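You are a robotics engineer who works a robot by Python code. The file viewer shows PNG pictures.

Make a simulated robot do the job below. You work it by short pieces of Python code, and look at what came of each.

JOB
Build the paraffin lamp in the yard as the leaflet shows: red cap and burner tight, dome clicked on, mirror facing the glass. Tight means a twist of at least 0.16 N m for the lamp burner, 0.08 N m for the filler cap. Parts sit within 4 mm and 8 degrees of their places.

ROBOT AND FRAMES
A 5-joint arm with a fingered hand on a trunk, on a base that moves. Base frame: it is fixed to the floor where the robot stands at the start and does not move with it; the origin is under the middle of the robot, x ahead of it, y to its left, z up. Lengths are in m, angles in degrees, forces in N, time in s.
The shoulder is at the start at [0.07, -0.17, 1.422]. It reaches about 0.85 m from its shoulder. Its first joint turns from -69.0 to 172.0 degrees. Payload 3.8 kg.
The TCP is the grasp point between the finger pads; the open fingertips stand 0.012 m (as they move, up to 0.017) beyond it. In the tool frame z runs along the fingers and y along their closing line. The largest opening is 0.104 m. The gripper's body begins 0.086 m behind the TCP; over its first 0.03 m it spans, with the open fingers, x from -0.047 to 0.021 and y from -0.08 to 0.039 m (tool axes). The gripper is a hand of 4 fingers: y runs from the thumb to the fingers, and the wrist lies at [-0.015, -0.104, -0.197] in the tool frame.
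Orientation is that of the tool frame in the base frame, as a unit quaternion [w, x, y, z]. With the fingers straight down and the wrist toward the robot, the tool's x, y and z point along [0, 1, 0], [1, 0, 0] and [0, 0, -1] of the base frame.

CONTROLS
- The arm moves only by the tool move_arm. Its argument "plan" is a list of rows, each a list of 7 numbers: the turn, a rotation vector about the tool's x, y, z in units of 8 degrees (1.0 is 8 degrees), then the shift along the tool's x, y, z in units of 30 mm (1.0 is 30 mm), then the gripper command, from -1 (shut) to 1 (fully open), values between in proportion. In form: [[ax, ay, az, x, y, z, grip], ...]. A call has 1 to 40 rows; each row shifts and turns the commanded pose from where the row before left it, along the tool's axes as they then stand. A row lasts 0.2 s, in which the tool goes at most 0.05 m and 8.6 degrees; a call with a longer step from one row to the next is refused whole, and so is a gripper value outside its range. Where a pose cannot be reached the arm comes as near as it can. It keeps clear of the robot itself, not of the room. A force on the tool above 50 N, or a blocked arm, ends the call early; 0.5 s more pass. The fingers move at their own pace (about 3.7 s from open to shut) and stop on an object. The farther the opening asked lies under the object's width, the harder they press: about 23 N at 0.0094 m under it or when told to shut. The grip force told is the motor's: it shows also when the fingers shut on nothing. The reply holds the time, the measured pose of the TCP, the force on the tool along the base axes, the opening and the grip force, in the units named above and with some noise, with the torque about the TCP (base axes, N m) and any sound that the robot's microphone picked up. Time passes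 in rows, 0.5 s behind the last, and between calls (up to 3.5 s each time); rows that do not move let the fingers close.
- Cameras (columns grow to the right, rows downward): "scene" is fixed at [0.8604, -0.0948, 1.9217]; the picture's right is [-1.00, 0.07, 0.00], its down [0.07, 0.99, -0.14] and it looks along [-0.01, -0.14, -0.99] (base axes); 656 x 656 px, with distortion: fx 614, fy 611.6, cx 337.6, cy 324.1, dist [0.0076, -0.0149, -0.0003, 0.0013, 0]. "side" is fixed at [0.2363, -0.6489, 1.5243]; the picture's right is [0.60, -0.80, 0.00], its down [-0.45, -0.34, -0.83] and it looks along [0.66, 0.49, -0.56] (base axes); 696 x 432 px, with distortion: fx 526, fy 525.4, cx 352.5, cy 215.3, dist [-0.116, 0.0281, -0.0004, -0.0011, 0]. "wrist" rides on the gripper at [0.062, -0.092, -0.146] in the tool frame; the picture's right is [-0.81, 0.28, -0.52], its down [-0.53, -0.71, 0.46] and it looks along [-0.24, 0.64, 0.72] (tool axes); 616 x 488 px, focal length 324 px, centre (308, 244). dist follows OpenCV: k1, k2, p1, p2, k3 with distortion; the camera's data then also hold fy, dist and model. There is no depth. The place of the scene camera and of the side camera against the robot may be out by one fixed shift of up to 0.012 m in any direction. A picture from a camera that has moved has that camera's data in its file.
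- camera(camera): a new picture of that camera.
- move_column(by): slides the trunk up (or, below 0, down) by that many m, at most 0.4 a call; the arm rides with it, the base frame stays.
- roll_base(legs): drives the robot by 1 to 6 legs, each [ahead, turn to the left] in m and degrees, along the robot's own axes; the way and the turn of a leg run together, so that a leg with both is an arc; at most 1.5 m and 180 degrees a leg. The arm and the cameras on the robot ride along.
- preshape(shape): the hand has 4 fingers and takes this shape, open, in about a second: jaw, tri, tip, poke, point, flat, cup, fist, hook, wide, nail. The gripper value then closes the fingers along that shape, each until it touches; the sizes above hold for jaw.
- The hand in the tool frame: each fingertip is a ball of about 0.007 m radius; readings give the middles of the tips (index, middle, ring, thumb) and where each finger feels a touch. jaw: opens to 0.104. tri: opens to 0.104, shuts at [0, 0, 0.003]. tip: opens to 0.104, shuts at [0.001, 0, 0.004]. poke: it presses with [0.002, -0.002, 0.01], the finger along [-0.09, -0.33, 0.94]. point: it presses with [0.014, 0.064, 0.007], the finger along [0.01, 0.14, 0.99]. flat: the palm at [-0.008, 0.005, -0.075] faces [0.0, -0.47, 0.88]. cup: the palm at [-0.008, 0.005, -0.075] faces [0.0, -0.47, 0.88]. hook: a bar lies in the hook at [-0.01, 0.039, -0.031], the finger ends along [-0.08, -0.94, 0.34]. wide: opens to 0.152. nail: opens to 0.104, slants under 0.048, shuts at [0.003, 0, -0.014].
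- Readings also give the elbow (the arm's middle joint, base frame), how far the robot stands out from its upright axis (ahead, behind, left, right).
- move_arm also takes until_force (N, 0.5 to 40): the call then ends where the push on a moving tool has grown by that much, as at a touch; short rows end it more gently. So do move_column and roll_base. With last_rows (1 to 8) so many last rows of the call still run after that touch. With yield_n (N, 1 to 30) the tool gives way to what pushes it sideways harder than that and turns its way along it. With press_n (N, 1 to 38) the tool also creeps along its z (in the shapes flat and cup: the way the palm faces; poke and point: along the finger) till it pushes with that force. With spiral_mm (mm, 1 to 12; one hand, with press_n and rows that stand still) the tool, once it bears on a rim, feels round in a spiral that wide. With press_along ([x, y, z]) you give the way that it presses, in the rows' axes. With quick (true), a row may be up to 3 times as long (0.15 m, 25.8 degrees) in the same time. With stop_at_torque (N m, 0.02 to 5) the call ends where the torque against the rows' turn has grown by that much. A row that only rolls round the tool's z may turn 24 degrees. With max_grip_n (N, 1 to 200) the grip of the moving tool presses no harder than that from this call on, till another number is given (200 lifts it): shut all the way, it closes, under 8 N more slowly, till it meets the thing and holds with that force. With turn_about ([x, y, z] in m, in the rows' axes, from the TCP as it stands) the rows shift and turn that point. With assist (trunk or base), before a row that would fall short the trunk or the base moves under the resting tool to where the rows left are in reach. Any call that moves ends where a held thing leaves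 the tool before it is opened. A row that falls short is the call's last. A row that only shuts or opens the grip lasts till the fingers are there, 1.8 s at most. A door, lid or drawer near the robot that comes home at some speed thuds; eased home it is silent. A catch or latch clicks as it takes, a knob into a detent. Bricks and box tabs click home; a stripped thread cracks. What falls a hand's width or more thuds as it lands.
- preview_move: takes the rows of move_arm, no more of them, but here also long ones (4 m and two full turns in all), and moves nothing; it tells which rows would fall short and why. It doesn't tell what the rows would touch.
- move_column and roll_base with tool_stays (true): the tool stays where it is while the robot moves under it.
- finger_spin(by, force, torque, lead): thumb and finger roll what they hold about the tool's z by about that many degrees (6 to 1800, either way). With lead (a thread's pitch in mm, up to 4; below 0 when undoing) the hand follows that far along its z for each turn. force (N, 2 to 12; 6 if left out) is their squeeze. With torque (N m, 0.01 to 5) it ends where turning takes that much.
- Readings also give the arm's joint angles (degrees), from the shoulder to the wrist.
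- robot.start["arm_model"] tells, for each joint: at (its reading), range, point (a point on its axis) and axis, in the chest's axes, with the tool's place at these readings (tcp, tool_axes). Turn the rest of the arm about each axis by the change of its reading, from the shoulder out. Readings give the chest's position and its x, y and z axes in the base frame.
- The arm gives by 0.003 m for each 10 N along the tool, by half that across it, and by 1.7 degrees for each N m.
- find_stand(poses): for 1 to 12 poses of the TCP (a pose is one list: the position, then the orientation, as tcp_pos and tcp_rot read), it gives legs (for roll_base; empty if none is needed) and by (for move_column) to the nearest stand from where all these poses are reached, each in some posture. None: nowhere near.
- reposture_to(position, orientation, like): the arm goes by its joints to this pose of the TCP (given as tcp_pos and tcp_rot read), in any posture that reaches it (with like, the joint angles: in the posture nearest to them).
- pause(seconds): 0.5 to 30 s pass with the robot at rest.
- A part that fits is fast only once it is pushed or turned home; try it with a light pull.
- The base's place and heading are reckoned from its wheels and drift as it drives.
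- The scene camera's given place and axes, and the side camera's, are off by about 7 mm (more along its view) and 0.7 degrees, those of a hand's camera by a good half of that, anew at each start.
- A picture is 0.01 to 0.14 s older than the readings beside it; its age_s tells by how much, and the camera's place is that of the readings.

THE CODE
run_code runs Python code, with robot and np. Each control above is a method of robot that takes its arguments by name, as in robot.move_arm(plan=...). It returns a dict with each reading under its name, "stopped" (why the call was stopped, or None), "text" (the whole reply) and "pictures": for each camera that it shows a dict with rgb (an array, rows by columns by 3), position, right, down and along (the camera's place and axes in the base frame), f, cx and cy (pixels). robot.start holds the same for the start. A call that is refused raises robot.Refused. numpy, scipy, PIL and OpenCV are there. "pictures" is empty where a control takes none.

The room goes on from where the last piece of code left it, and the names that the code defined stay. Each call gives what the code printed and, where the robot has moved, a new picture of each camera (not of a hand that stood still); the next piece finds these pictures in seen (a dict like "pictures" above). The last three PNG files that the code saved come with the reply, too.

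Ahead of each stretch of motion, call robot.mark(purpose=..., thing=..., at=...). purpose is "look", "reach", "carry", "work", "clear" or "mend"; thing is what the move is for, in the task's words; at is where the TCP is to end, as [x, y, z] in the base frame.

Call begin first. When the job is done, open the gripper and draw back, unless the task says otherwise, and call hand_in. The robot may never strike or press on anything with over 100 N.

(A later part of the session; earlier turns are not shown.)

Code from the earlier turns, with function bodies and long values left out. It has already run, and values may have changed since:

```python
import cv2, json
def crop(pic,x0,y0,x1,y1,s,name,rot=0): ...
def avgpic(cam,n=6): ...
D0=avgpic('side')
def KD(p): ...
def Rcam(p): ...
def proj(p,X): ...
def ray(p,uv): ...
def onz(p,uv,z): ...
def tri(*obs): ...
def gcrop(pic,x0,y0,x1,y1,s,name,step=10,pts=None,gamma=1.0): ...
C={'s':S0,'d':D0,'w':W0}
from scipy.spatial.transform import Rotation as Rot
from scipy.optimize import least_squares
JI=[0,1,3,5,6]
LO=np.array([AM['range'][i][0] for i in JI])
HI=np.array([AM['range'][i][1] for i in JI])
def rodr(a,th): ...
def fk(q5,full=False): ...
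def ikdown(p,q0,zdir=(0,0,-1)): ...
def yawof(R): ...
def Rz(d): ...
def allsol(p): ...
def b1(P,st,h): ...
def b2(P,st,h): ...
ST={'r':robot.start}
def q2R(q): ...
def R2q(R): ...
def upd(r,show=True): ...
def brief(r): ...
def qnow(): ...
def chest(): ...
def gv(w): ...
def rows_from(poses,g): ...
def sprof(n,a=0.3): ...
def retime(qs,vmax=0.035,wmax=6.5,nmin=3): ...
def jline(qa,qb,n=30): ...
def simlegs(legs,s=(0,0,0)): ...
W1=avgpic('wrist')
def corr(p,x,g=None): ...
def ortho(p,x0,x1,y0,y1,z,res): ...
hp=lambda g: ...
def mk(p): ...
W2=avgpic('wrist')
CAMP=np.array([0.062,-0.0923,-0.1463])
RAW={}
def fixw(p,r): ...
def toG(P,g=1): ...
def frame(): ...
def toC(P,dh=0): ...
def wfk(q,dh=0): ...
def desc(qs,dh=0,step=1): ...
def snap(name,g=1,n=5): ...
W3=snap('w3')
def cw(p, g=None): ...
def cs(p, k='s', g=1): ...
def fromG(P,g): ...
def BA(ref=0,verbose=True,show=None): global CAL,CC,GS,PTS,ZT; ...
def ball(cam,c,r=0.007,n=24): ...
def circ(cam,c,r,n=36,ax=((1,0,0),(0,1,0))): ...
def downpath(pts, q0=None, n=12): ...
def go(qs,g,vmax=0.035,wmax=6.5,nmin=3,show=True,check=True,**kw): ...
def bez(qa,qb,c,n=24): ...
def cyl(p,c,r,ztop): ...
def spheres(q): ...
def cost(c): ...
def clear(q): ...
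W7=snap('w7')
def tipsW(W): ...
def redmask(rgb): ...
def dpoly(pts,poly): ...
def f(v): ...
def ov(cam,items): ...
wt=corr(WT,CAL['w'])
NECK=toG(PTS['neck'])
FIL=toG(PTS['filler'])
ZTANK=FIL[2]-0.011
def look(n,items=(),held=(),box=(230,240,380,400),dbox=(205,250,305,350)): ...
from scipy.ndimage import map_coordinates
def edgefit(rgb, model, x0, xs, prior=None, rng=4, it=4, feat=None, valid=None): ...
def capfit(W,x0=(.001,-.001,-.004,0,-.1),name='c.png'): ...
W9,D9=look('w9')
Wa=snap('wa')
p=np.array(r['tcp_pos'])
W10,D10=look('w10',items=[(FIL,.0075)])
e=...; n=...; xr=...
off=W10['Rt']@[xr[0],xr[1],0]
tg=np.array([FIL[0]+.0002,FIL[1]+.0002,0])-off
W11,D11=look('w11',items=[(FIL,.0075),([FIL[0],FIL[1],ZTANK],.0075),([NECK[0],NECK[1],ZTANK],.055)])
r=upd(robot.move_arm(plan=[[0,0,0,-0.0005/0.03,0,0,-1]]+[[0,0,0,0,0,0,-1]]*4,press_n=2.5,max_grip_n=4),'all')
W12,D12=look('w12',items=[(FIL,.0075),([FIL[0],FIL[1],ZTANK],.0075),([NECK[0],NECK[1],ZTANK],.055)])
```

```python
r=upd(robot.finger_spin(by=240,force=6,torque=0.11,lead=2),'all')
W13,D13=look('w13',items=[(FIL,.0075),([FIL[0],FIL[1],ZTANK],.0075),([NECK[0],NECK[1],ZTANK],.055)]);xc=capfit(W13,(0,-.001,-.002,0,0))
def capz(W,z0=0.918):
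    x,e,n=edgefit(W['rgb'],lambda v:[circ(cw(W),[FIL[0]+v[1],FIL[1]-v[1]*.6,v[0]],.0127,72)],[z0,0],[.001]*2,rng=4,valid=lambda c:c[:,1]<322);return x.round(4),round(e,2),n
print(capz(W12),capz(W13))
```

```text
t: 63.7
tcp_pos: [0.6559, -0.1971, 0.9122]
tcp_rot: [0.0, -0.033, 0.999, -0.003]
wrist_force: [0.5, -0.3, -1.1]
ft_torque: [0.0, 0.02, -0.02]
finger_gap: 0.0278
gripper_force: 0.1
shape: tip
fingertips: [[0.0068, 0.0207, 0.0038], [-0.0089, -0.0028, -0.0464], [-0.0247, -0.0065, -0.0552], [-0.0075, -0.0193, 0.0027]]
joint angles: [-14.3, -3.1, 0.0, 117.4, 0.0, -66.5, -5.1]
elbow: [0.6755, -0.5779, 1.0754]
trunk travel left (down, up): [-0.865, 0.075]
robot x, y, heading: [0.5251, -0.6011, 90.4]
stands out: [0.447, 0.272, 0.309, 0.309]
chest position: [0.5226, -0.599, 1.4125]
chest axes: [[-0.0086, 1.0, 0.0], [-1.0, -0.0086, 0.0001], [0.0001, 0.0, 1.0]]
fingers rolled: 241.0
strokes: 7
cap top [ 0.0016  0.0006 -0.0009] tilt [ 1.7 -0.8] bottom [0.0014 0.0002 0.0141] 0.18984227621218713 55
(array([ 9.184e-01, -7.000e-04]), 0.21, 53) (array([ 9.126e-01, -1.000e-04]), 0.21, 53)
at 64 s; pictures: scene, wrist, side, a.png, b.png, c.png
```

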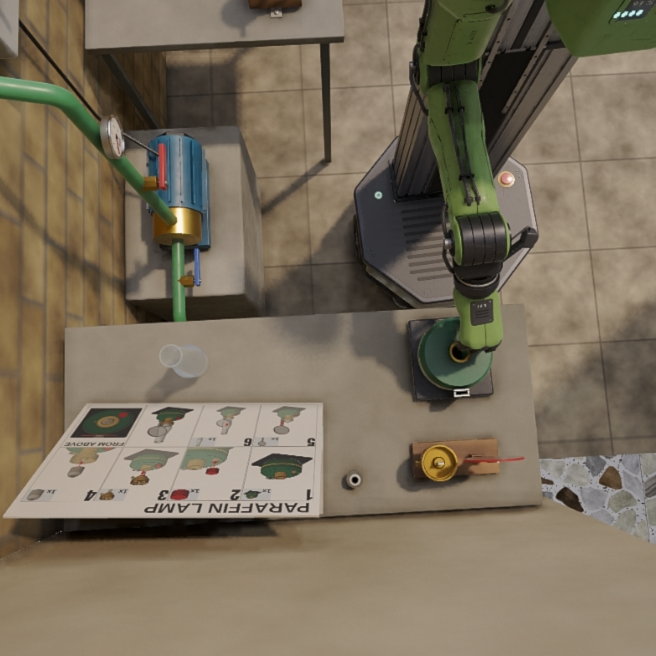

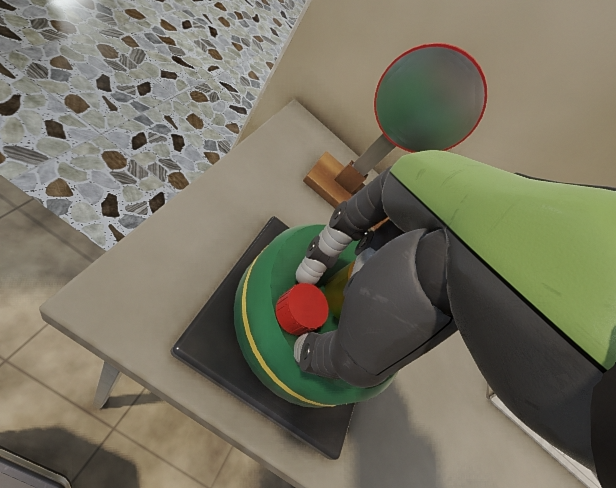

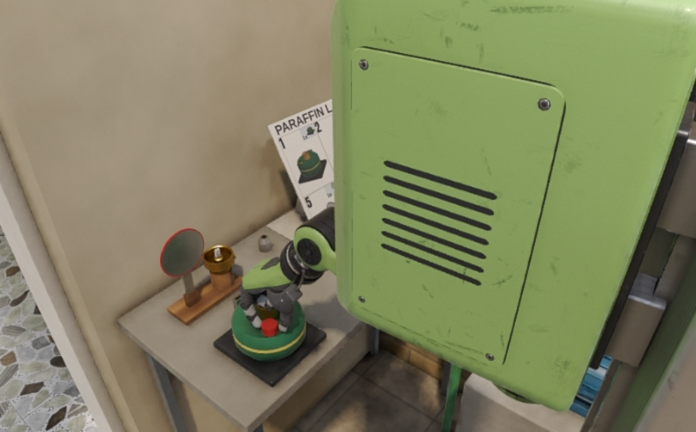

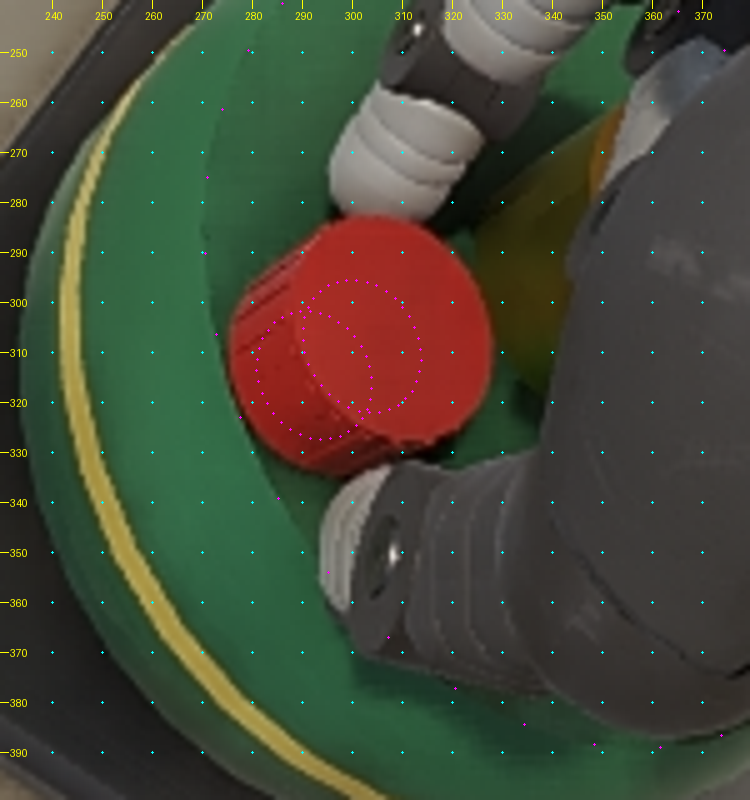

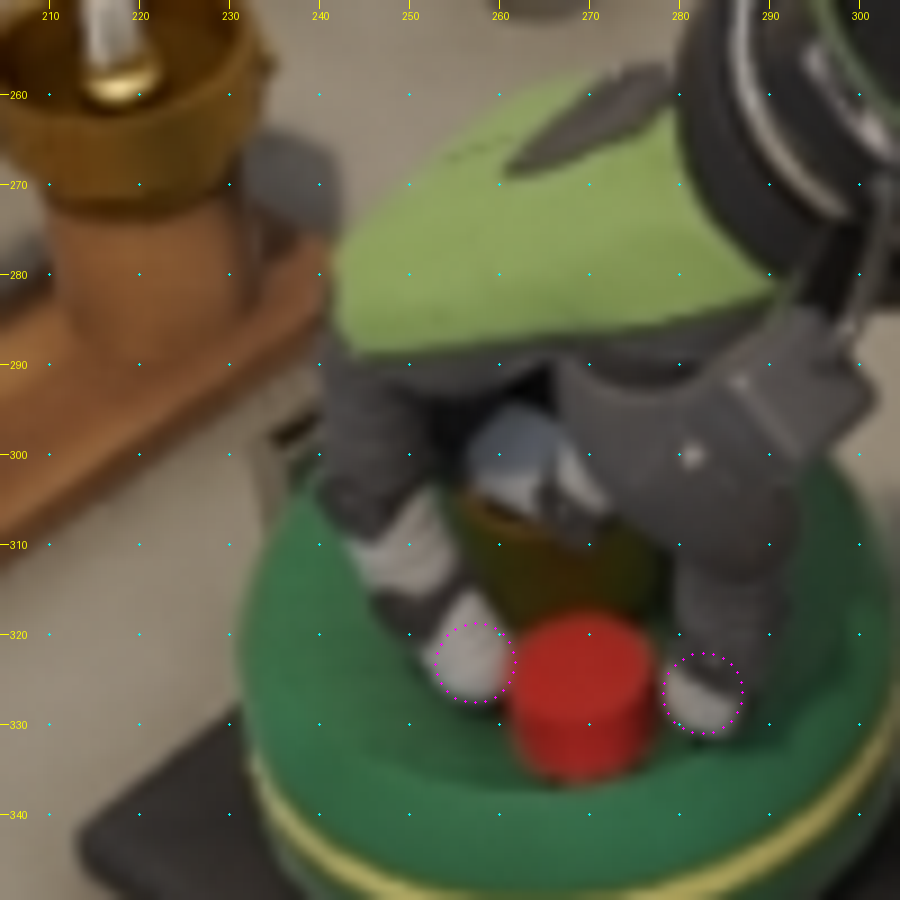

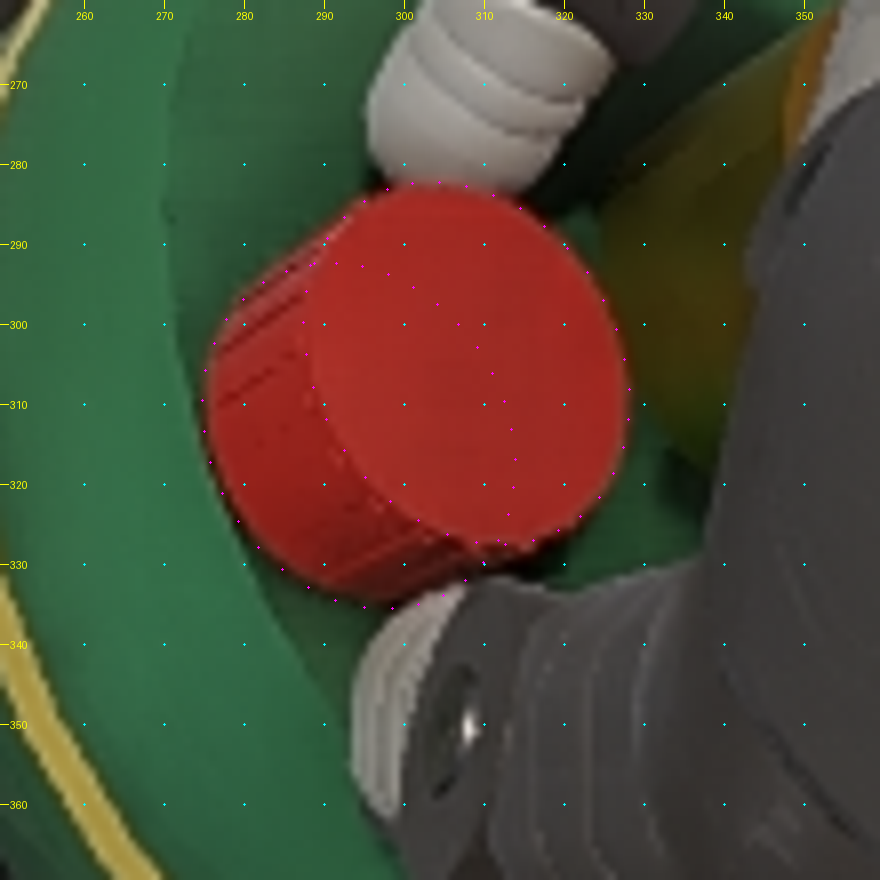

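```python
r=upd(robot.finger_spin(by=480,force=8,torque=0.11,lead=2.5),'all')
W14,D14=look('w14',items=[(FIL,.0075),([FIL[0],FIL[1],ZTANK],.0075),([NECK[0],NECK[1],ZTANK],.055)]);xc=capfit(W14,(0,-.001,-.002,0,0))
print(capz(W14,.911))
```

```text
t: 113.5
tcp_pos: [0.6505, -0.1963, 0.9126]
tcp_rot: [0.011, -0.057, 0.998, -0.001]
wrist_force: [0.1, -0.3, 0.1]
ft_torque: [-0.03, -0.01, -0.04]
finger_gap: 0.043
gripper_force: 0.2
shape: tip
fingertips: [[-0.0004, 0.0283, 0.0038], [-0.0089, -0.0032, -0.0485], [-0.0253, -0.0068, -0.0552], [-0.0003, -0.0289, 0.0033]]
joint angles: [-14.1, -4.0, 0.0, 116.8, 0.0, -66.1, -8.6]
elbow: [0.6692, -0.5831, 1.0748]
trunk travel left (down, up): [-0.865, 0.075]
robot x, y, heading: [0.5251, -0.601, 90.4]
stands out: [0.451, 0.272, 0.309, 0.309]
chest position: [0.5223, -0.5991, 1.4125]
chest axes: [[-0.0086, 1.0, 0.0], [-1.0, -0.0086, -0.0002], [-0.0002, 0.0, 1.0]]
fingers rolled: 342.0
strokes: 8
stopped: it turns too hard, or the strokes slip, at about 0.04 N m
cap top [-0.0003 -0.0041 -0.0043] tilt [-7.1 -4.5] bottom [-0.0014 -0.0023  0.0106] 0.15943599696466398 42
(array([ 9.128e-01, -8.000e-04]), 0.19, 46)
at 114 s; pictures: scene, wrist, side, a.png, b.png, c.png
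```

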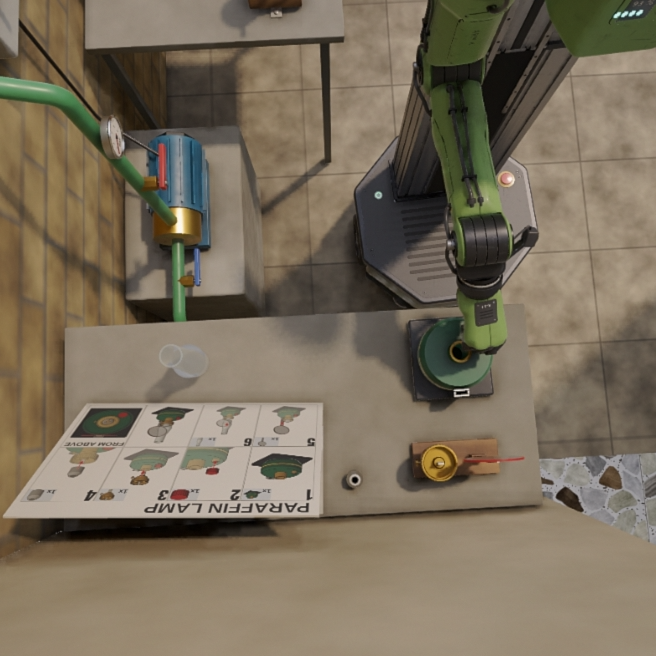

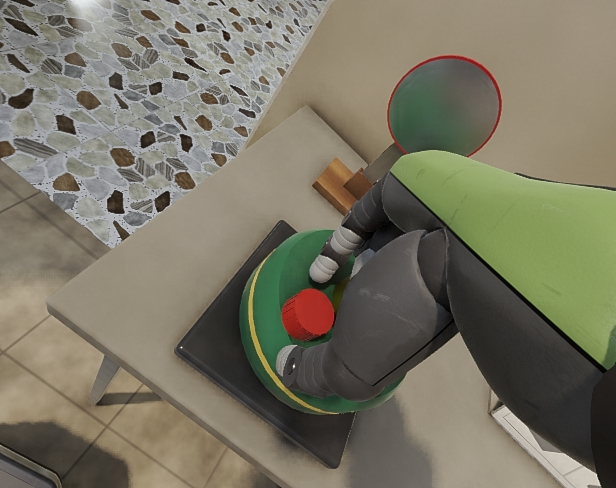

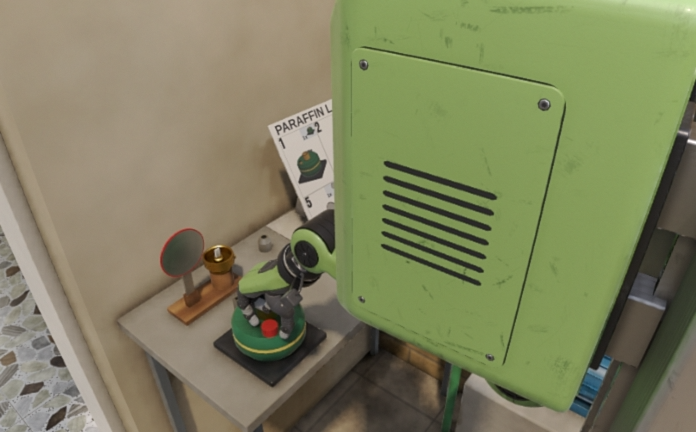

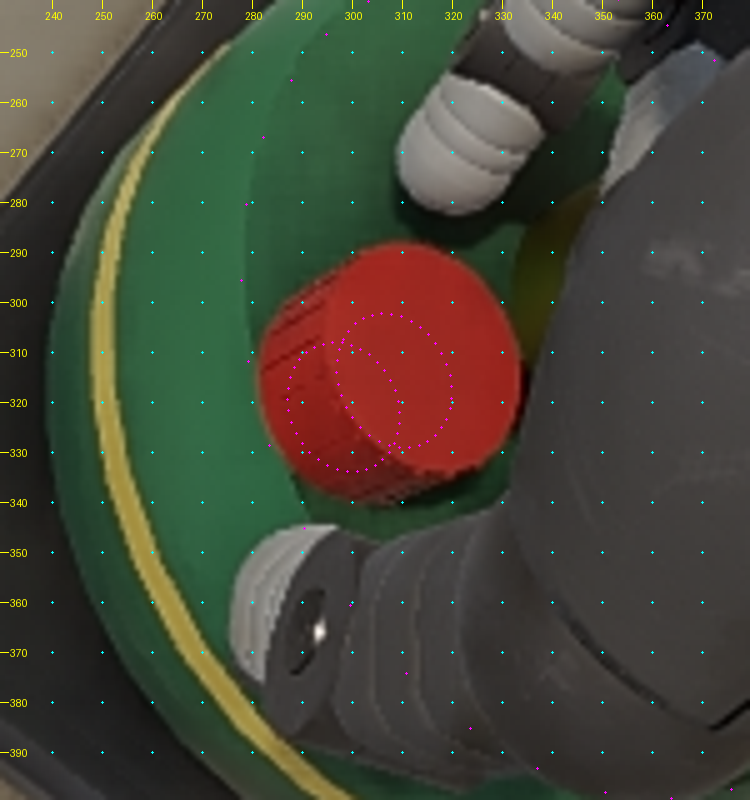

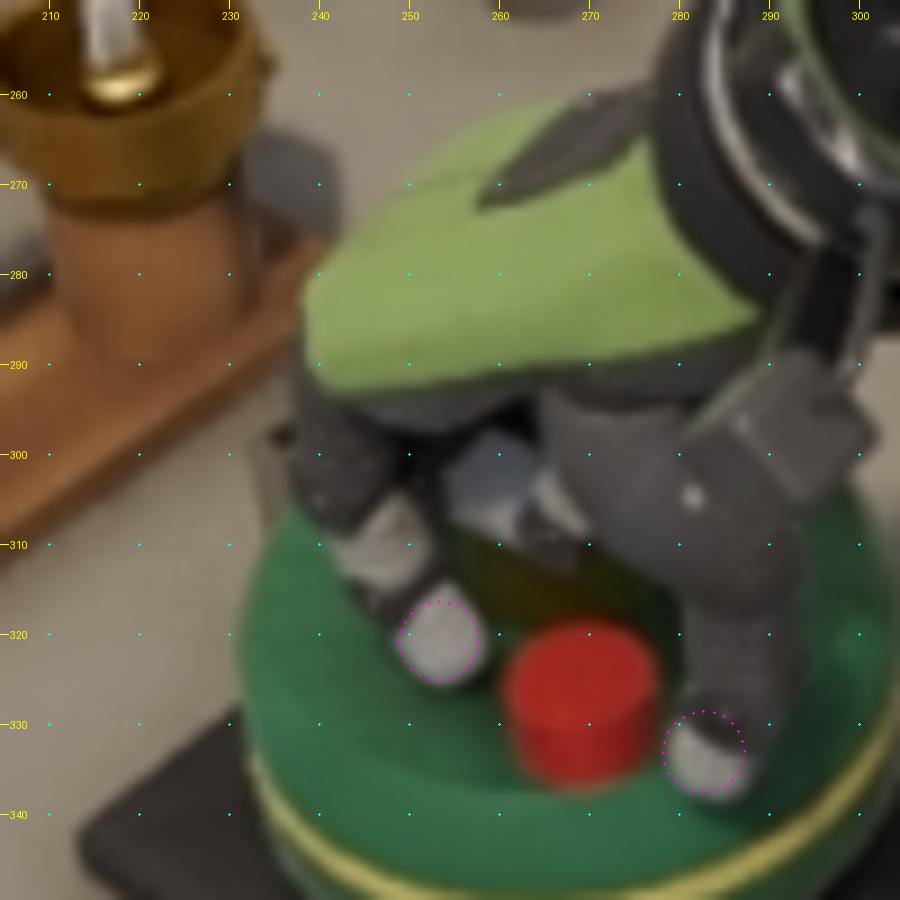

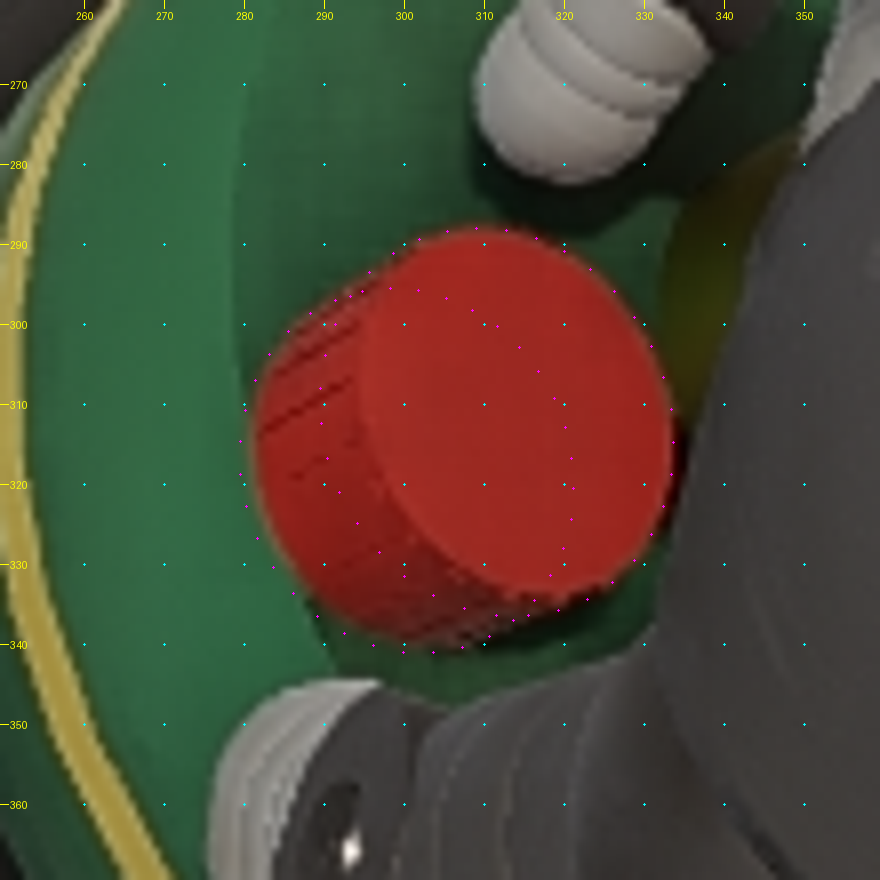

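```python
def colz(r): return 1.422+(-r['trunk travel left (down, up)'][0]-0.874)
for k,W in [('w2',C['w2'])]+[(k,v) for k,v in RAW.items() if k[0]=='w']:
    r=W['r'];T,R=fk(np.array(r['joint angles'])[JI]);cR=Rz(90.495);Tw=np.array([0.5232,-0.5992,colz(r)])+cR@T
    print(k,'tcp-fk',((W['tcp']-Tw)*1000).round(1),'camtcp-fk',((W['rawpos']-W['Rt']@CAMP-Tw)*1000).round(1),'rot',Rot.from_matrix(W['Rt']@(cR@R).T).as_rotvec(degrees=True).round(2))
def ikpinch(P,yaw,q0,off=(0,0,0.003)):
    p=toC(P);yd=frame()[1].T@[np.cos(np.radians(yaw)),np.sin(np.radians(yaw)),0]
    def f(q):
        T,R=fk(q);return np.r_[(T+R@off-p)*100,(R[:,1]-yd)*20]
    s=least_squares(f,np.clip(q0,LO+.01,HI-.01),bounds=(LO,HI),xtol=1e-10,ftol=1e-10);assert np.linalg.norm(s.fun)<0.01,s.x;return s.x
q=qnow()
for yaw in(70,80,94,105,115,125,135,145):
    q=ikpinch([FIL[0],FIL[1],0.9055],yaw,q);desc([q])
```

```text
w2 tcp-fk [-0.7  0.3 -2. ] camtcp-fk [-1.2  0.8 -1. ] rot [ 0.08 -0.02  0.08]
w3 tcp-fk [-0.2 -0.7 -2. ] camtcp-fk [-0.3 -0.4 -3.3] rot [0.04 0.05 0.05]
w4 tcp-fk [-0.2  0.2 -0.9] camtcp-fk [-1.1  0.7 -0. ] rot [ 0.12 -0.15  0.02]
w5 tcp-fk [-0.1 -1.2 -1.3] camtcp-fk [-0.8 -1.1 -0.8] rot [-0.04 -0.02  0.11]
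w6 tcp-fk [ 0.1 -0.9 -1.1] camtcp-fk [-0.5 -1.  -0.6] rot [ 0.   -0.03  0.01]
w7 tcp-fk [-0.5 -0.7 -0.2] camtcp-fk [-1.7  0.6  0.1] rot [ 0.05  0.06 -0.02]
w8 tcp-fk [ 0.9 -0.8 -0.1] camtcp-fk [ 1.  -0.5  0.4] rot [ 0.1  -0.08  0.05]
w9 tcp-fk [ 0.9 -0.  -0. ] camtcp-fk [1.  0.2 0.5] rot [ 0.13 -0.05  0.01]
wa tcp-fk [ 0.1  0.4 -0.7] camtcp-fk [ 0.5 -0.  -0.9] rot [-0.06 -0.02 -0.02]
w10 tcp-fk [-0.3  1.2  0.3] camtcp-fk [-0.6 -0.1  1.2] rot [ 0.   -0.11 -0.12]
w11 tcp-fk [-0.5  0.9 -0.7] camtcp-fk [-1.6  0.2 -0.6] rot [ 0.15  0.03 -0.04]
w12 tcp-fk [-0.8  0.2 -1.1] camtcp-fk [-0.7  0.6 -1.6] rot [ 0.13 -0.04  0.04]
w13 tcp-fk [ 0.4  0.9 -2.5] camtcp-fk [-1.7 -0.2  0.2] rot [ 0.17  0.01 -0.13]
w14 tcp-fk [-0.7  0.7  0.1] camtcp-fk [ 0.   0.8 -0.2] rot [ 0.13 -0.03  0.03]
[ 0.655 -0.197  0.908] yaw 70.0 z [-0.27  0.1  -0.96] q [-18.  -1. 116. -58.  26.] elb [ 0.69 -0.6   1.08] wr [ 0.69 -0.32  1.09] cam [ 0.61 -0.28  1.07]
[ 0.655 -0.197  0.908] yaw 80.0 z [-0.16  0.03 -0.99] q [-16.  -2. 116. -62.  13.] elb [ 0.68 -0.59  1.08] wr [ 0.68 -0.31  1.1 ] cam [ 0.6  -0.28  1.06]
[ 0.654 -0.197  0.908] yaw 94.0 z [ 0.  0. -1.] q [-15.  -3. 116. -65.  -5.] elb [ 0.67 -0.58  1.08] wr [ 0.68 -0.3   1.11] cam [ 0.6  -0.29  1.05]
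[ 0.654 -0.197  0.908] yaw 105.0 z [ 0.13  0.03 -0.99] q [-15.  -5. 116. -64. -20.] elb [ 0.66 -0.58  1.08] wr [ 0.67 -0.3   1.11] cam [ 0.6  -0.31  1.05]
[ 0.654 -0.197  0.908] yaw 115.0 z [ 0.24  0.11 -0.97] q [-16.  -6. 116. -61. -33.] elb [ 0.66 -0.59  1.08] wr [ 0.66 -0.31  1.1 ] cam [ 0.6  -0.32  1.03]
[ 0.653 -0.197  0.908] yaw 125.0 z [ 0.34  0.24 -0.91] q [-19.  -8. 117. -55. -48.] elb [ 0.65 -0.61  1.09] wr [ 0.66 -0.32  1.09] cam [ 0.61 -0.34  1.01]
[ 0.653 -0.198  0.908] yaw 135.0 z [ 0.48  0.48 -0.74] q [-25. -11. 114. -36. -69.] elb [ 0.63 -0.64  1.1 ] wr [ 0.64 -0.36  1.06] cam [ 0.62 -0.37  0.97]
Traceback (most recent call last):
  File "code40", line 13, in <module>
    q=ikpinch([FIL[0],FIL[1],0.9055],yaw,q);desc([q])
  File "code40", line 10, in ikpinch
    s=least_squares(f,np.clip(q0,LO+.01,HI-.01),bounds=(LO,HI),xtol=1e-10,ftol=1e-10);assert np.linalg.norm(s.fun)<0.01,s.x;return s.x
                                                                                             ^^^^^^^^^^^^^^^^^^^^^^^^^^
AssertionError: [-28.24102569 -13.53063357 104.12689937  -7.77509353 -88.59969308]
at 114 s; pictures: none, as the robot has not moved
```

```python
STAND=[0.5230,-0.5990,90.495]
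def frame():
    r=ST['r'];cR=Rz(STAND[2]);cp=np.array([STAND[0],STAND[1],colz(r)-0.0006]);T,_=fk(qnow())
    return cp+0.3*(np.array(r['tcp_pos'])-cR@T-cp),cR
def pinchpath(P,y1,n=14):
    q=qnow();T,R,_=wfk(q);a=T+R@[0,0,.003];y0=yawof(R);qs=[];qq=q
    for t in np.linspace(0,1,n+1):
        qq=ikpinch(a+(np.array(P)-a)*t if P is not None else a,y0+(y1-y0)*t,qq);qs.append(qq)
    qs=np.array(qs);return qs+np.outer(np.linspace(1,0,n+1),q-qs[0])
PC=[FIL[0],FIL[1]+0.0004,0.9055]
robot.mark(purpose="work",thing="red filler cap",at=[PC[0],PC[1],0.908])
r=go(pinchpath(PC,122),gv(0.035),wmax=6)
r=upd(robot.move_arm(plan=[[0,0,0,0,0,0,-1]],max_grip_n=14),'all')
W15,D15=look('w15',items=[([FIL[0],FIL[1],.9115],.0127),([NECK[0],NECK[1],ZTANK],.055)]);print(capz(W15,.911))
```

```text
t: 115.7 | tcp_pos: [0.6551, -0.197, 0.9091] | tcp_rot: [0.179, -0.27, 0.945, 0.053] | wrist_force: [-1.2, 0.5, 0.3] | ft_torque: [0.01, -0.01, 0.0] | finger_gap: 0.035 | gripper_force: 0.1 | joint angles: [-17.5, -7.3, 0.0, 116.7, 0.0, -57.4, -43.6] | joints allow a turn about the tool's z of: [0.0, 0.0] | robot x, y, heading: [0.5251, -0.601, 90.4] | chest position: [0.5226, -0.5991, 1.4125]
t: 117.2
tcp_pos: [0.6549, -0.1968, 0.9088]
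tcp_rot: [0.178, -0.27, 0.945, 0.053]
wrist_force: [-0.5, 0.0, 0.2]
mean force: [-0.05, 0.01, 0.4]
ft_torque: [0.02, 0.0, 0.03]
finger_gap: 0.0218
gripper_force: 14.1
shape: tip
fingertips: [[0.0009, 0.0169, 0.0037], [-0.0085, -0.0044, -0.0524], [-0.0246, -0.0071, -0.06], [-0.0003, -0.0168, 0.0028]]
touch: [[-0.0004, 0.0134, 0.0045], -, -, [0.0, -0.0121, 0.0022]]
joint angles: [-17.4, -7.3, 0.0, 116.7, 0.0, -57.4, -43.5]
elbow: [0.6506, -0.6011, 1.0821]
joints allow a turn about the tool's z of: [0.0, 0.0]
trunk travel left (down, up): [-0.865, 0.075]
robot x, y, heading: [0.5251, -0.601, 90.4]
stands out: [0.439, 0.272, 0.309, 0.309]
chest position: [0.5226, -0.5989, 1.4125]
chest axes: [[-0.0087, 1.0, -0.0001], [-1.0, -0.0087, 0.0001], [0.0001, 0.0001, 1.0]]
(array([0.9125, 0.0014]), 0.31, 47)
at 117 s; pictures: scene, wrist, side, a.png, b.png
```

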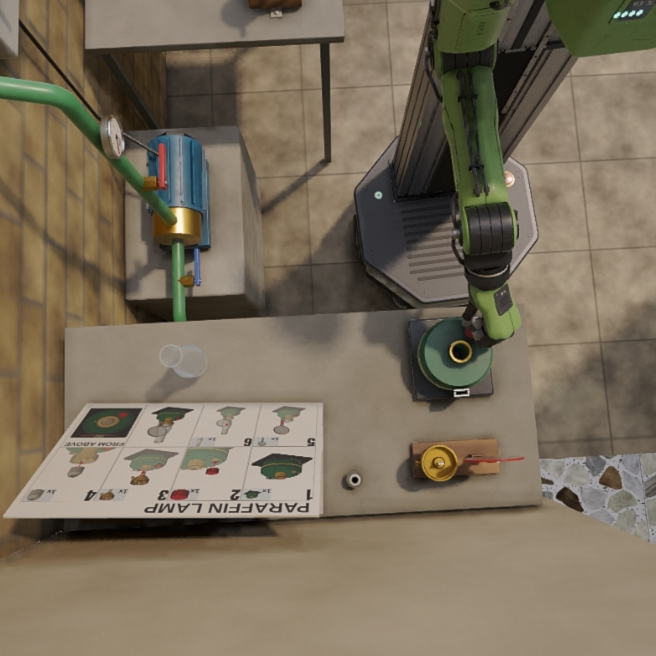

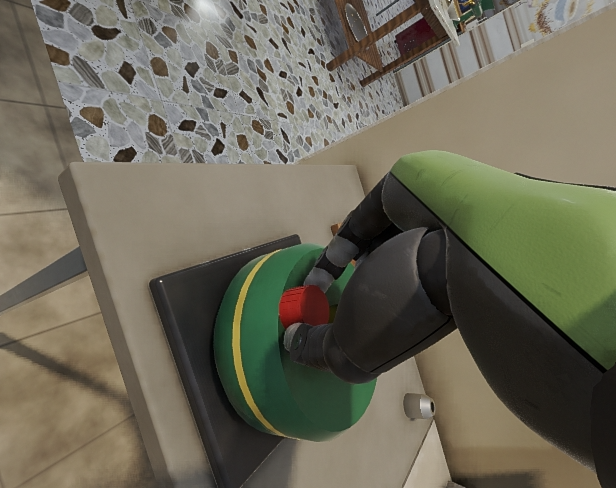

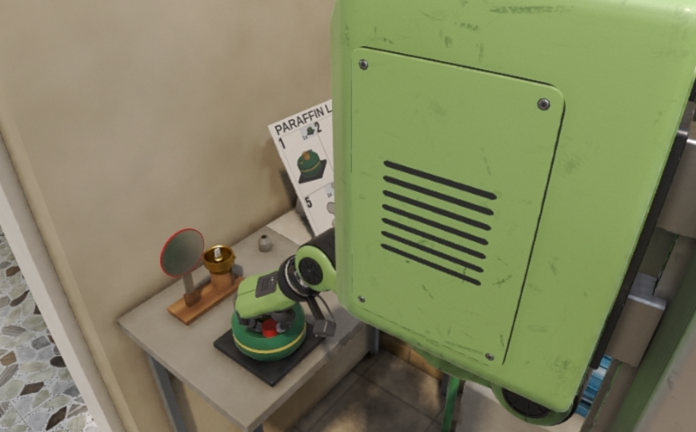

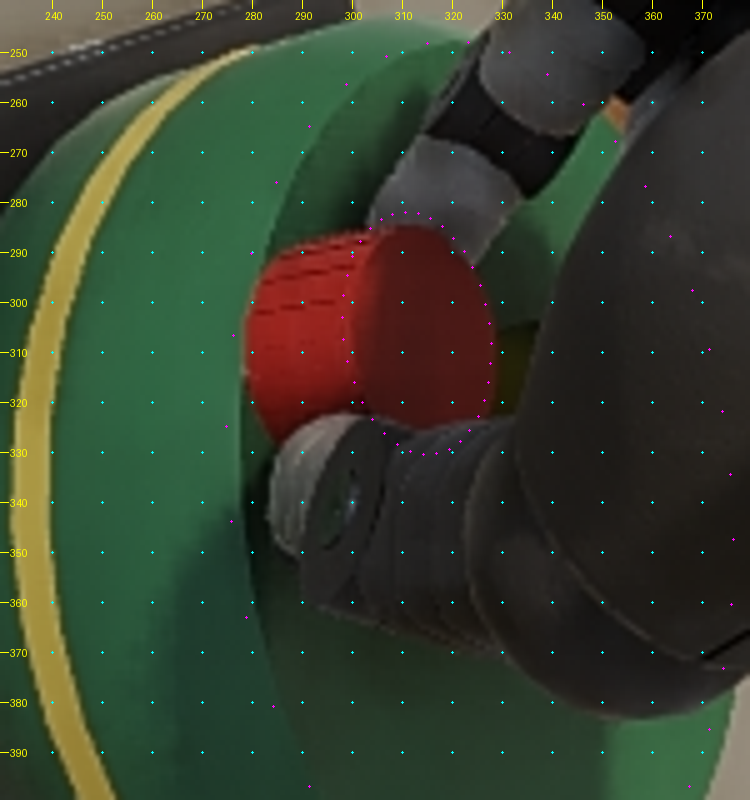

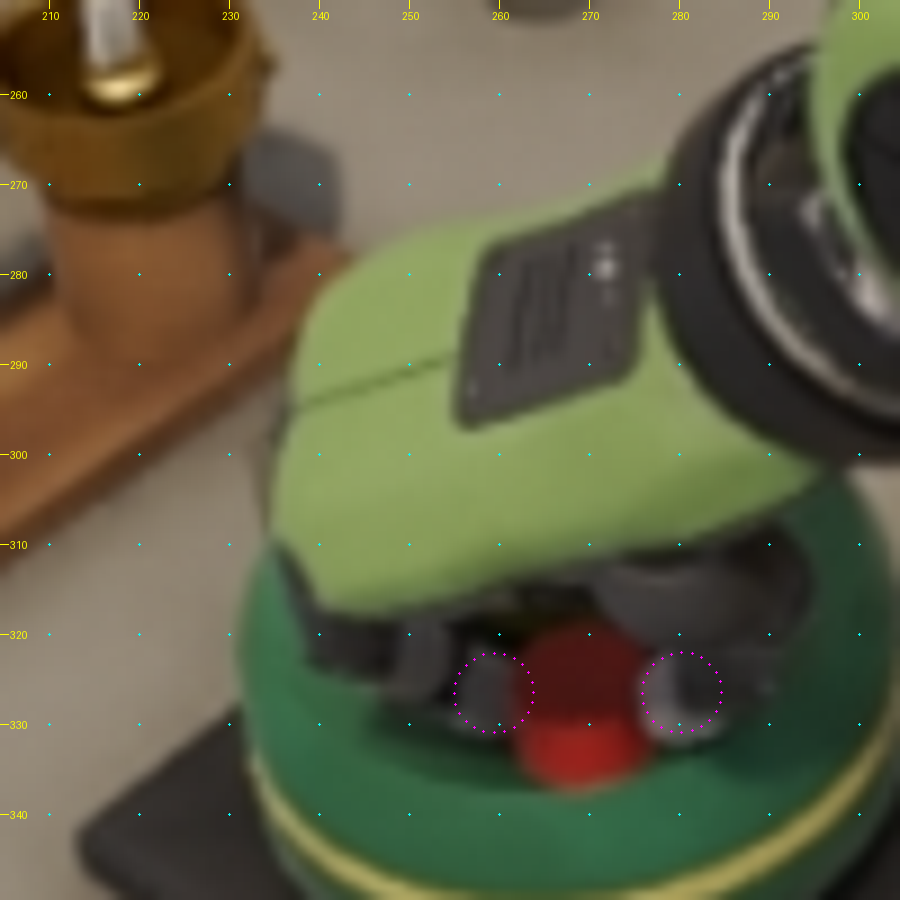

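```python
r=go(pinchpath(None,99),-1,wmax=2.5,stop_at_torque=0.13,show='all')
r2=upd(robot.pause(seconds=0.5),'all')
W16,D16=look('w16',items=[([FIL[0],FIL[1],.9115],.0127),([NECK[0],NECK[1],ZTANK],.055)])
```

```text
t: 122.2
tcp_pos: [0.6535, -0.1966, 0.9075]
tcp_rot: [0.032, -0.082, 0.996, 0.0]
wrist_force: [-1.9, 0.5, 0.1]
ft_torque: [0.01, 0.01, 0.15]
finger_gap: 0.0209
gripper_force: 14.6
shape: tip
fingertips: [[-0.001, 0.0166, 0.0046], [-0.008, -0.0019, -0.0584], [-0.025, -0.004, -0.0659], [0.0024, -0.0165, 0.0026]]
touch: [[0.0004, 0.0124, 0.0038], -, -, [0.0026, -0.0124, 0.0027]]
joint angles: [-13.9, -3.8, 0.0, 116.0, 0.0, -65.3, -12.3]
elbow: [0.6683, -0.5811, 1.0763]
joints allow a turn about the tool's z of: [0.0, 0.0]
trunk travel left (down, up): [-0.865, 0.075]
robot x, y, heading: [0.5251, -0.601, 90.4]
stands out: [0.447, 0.272, 0.309, 0.309]
chest position: [0.5221, -0.5988, 1.4125]
chest axes: [[-0.0088, 1.0, -0.0002], [-1.0, -0.0088, -0.0003], [-0.0003, 0.0002, 1.0]]
t: 122.7
tcp_pos: [0.6534, -0.1966, 0.9076]
tcp_rot: [0.032, -0.081, 0.996, 0.001]
wrist_force: [-1.8, 1.5, -0.1]
mean force: [-2.42, 0.83, -0.08]
ft_torque: [0.02, 0.01, 0.12]
finger_gap: 0.0204
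gripper_force: 14.3
shape: tip
fingertips: [[-0.001, 0.0166, 0.0046], [-0.008, -0.0019, -0.0584], [-0.025, -0.004, -0.0659], [0.0024, -0.0165, 0.0026]]
touch: [[-0.0003, 0.012, 0.0034], -, -, [0.0, -0.0117, 0.0021]]
joint angles: [-14.0, -3.9, 0.0, 116.0, 0.0, -65.2, -12.2]
elbow: [0.6676, -0.5804, 1.0746]
trunk travel left (down, up): [-0.865, 0.075]
robot x, y, heading: [0.5251, -0.601, 90.4]
stands out: [0.447, 0.272, 0.309, 0.309]
chest position: [0.5222, -0.5989, 1.4125]
chest axes: [[-0.0087, 1.0, -0.0001], [-1.0, -0.0087, -0.0002], [-0.0002, 0.0001, 1.0]]
at 123 s; pictures: scene, wrist, side, a.png, b.png
```

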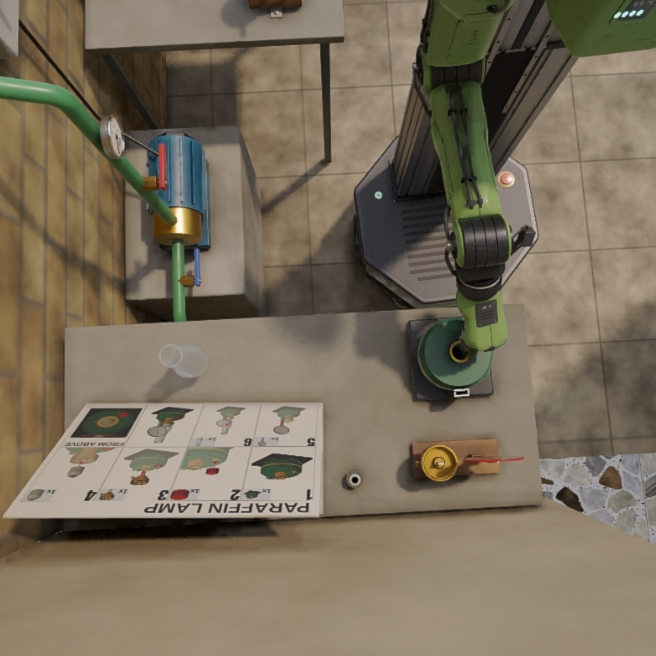

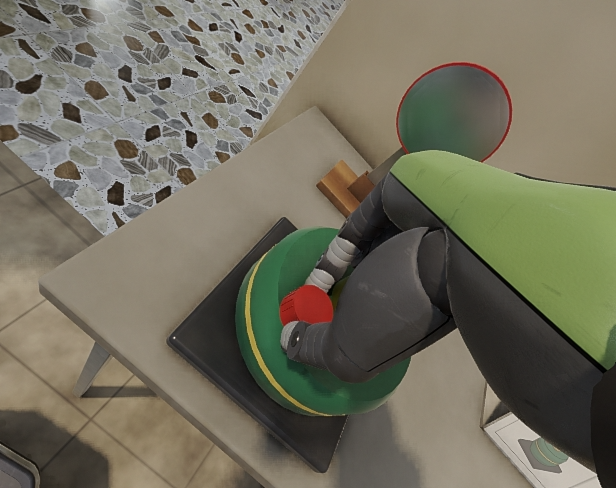

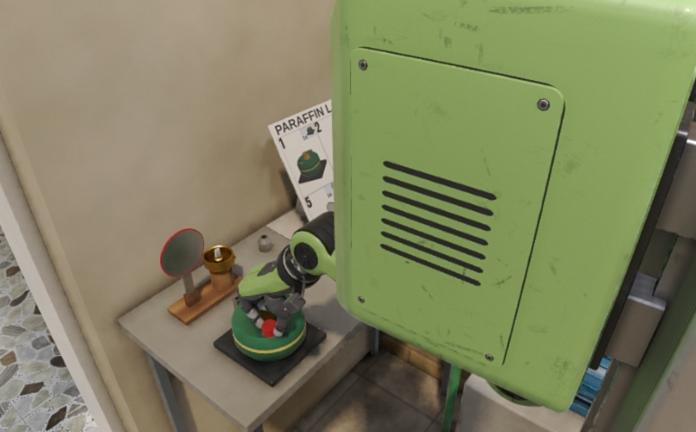

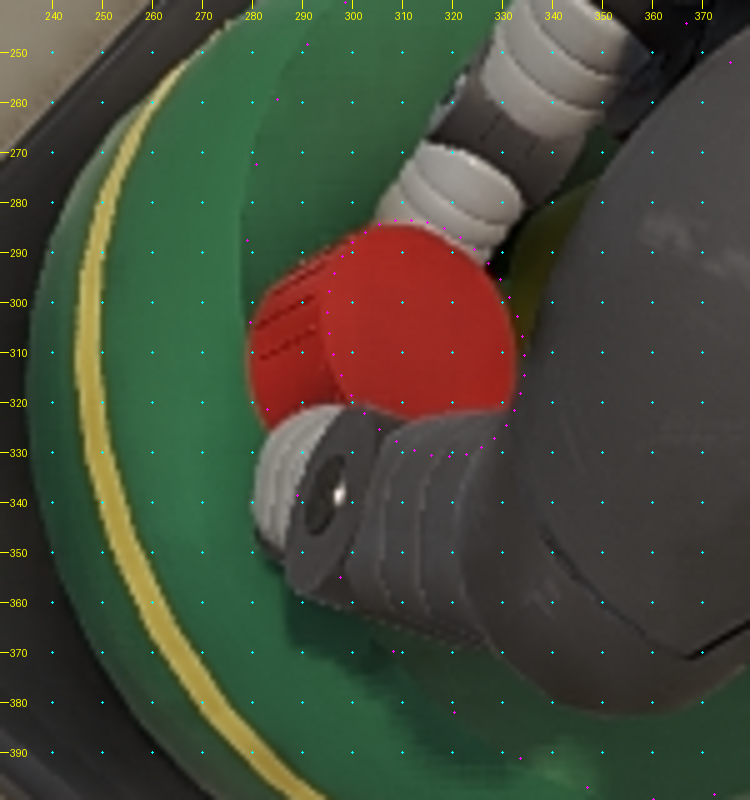

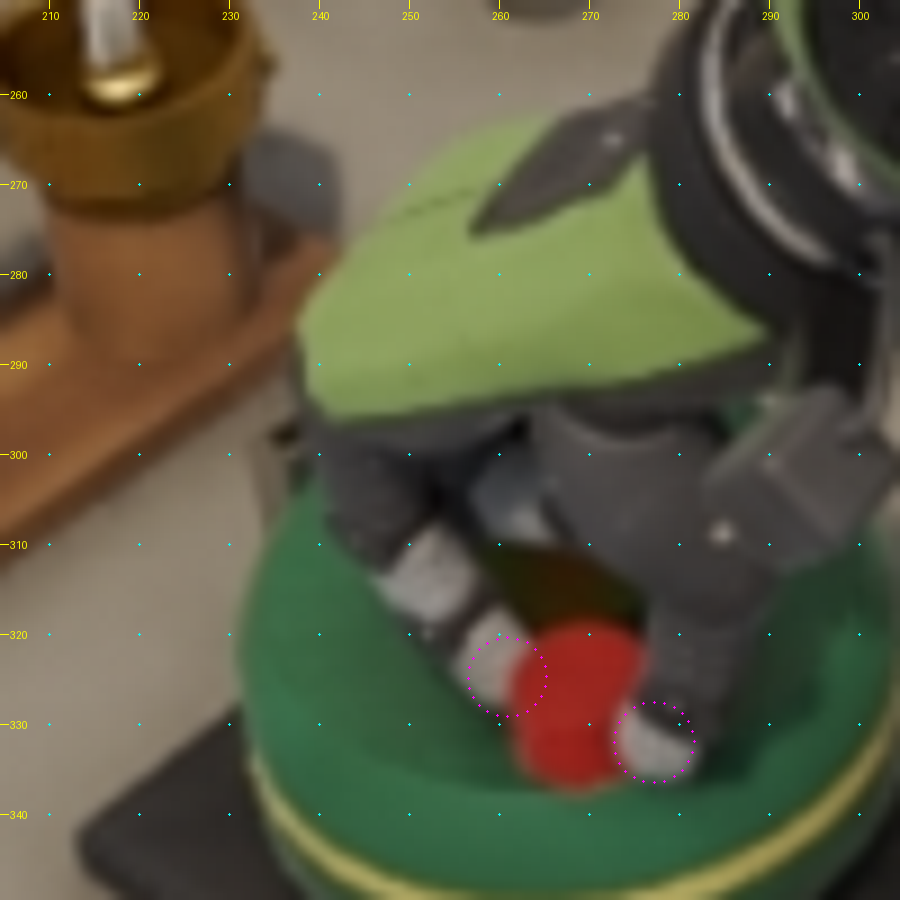

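```python
def cam1(k,p): return cs(p,k,1)
views=[(cam1('w1',W1),W1),(cw(C['w2']),W2),(cw(W7),W7),(cw(W10),W10),(cw(W9),W9),(cam1('d',D0),D0)]
def hull(uv): return cv2.convexHull(uv.astype(np.float32))[:,0].astype(float)
def resamp(c,n):
    c=np.vstack([c,c[:1]]);d=np.r_[0,np.cumsum(np.linalg.norm(np.diff(c,axis=0),axis=1))];s=np.linspace(0,d[-1],n,endpoint=False);return np.c_[np.interp(s,d,c[:,0]),np.interp(s,d,c[:,1])]
def maxes(v):
    R=Rz(v[3])@Rot.from_euler('x',v[4],degrees=True).as_matrix();return R
def mcurves(cam,v):
    R=maxes(v);ax=(R[:,0],R[:,2]);c=np.array(v[:3])
    return hull(np.vstack([circ(cam,c+R[:,1]*s*v[6]/2,v[5],120,ax) for s in(-1,1)])),circ(cam,c-R[:,1]*v[6]/2,v[7],120,ax)
v=np.array([0.669,0.008,0.96,-3.8,0,.047,.004,.044])
def redness(a): return a[...,0]/(a.sum(2)+30)
for it in range(3):
    data=[]
    for cam,p in views[:5]:
        red=redness(p['rgb'].astype(float));o,i_=mcurves(cam,v);c=resamp(o,60);t=np.roll(c,-1,0)-np.roll(c,1,0);n=np.c_[t[:,1],-t[:,0]];n/=np.linalg.norm(n,axis=1)[:,None];n*=np.sign(((c-c.mean(0))*n).sum(1))[:,None]
        ss=np.arange(-8,5,.1);po=[];pi=[]
        for a,b in zip(c,n):
            P_=a+ss[:,None]*b;pr=map_coordinates(red,[P_[:,1],P_[:,0]],order=1);k=pr.argmax()
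            if pr[k]<.44 or k<12 or k>len(ss)-12: continue
            hi=np.where(pr[k:]<(pr[k]+pr[-1])/2)[0];lo=np.where(pr[:k]<(pr[k]+pr[0])/2)[0]
            if len(hi) and len(lo): po.append(P_[k+hi[0]]);pi.append(P_[lo[-1]])
        data.append((cam,np.array(po),np.array(pi)))
    def f(v):
        r=[]
        for cam,po,pi in data:
            o,i_=mcurves(cam,v);r+=list(dpoly(po,o))+list(dpoly(pi,i_))
        return r
    s=least_squares(f,v,x_scale=[.001]*3+[1,1]+[.001]*3,loss='soft_l1',f_scale=.5,diff_step=None,jac=lambda x:np.array([(np.array(f(x+d))-np.array(f(x-d)))/(2*d.sum()) for d in np.diag([1e-4]*3+[.1,.1]+[1e-4]*3)]).T);v=s.x
print(v.round(4),np.median(np.abs(s.fun)),[len(d[1]) for d in data]);MIR=v.copy()
BUR=toG(PTS['burnerrim']);print(BUR,'gap',np.hypot(*(BUR[:2]-v[:2]))-v[5]-.029)
it=[(BUR,.029),(BUR-[0,0,.02],.029),(BUR-[0,0,.032],.02),([BUR[0],BUR[1],.831],.02)]
gcrop(W1,240,75,300,150,13,'a.png',pts=ov(views[0][0],it))
gcrop(D0,192,235,252,300,14,'b.png',pts=ov(views[5][0],it))
gcrop(W3,215,160,305,215,14,'c.png')
```

```text
[ 6.6580e-01  8.8000e-03  9.5780e-01 -3.3253e+00  2.3407e+00  4.5500e-02
  2.8000e-03  4.3700e-02] 0.3984388349638164 [36, 33, 43, 50, 44]
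[0.74109853 0.01251188 0.90246876] gap 0.0008963325718818714
at 123 s; pictures: a.png, b.png, c.png
```

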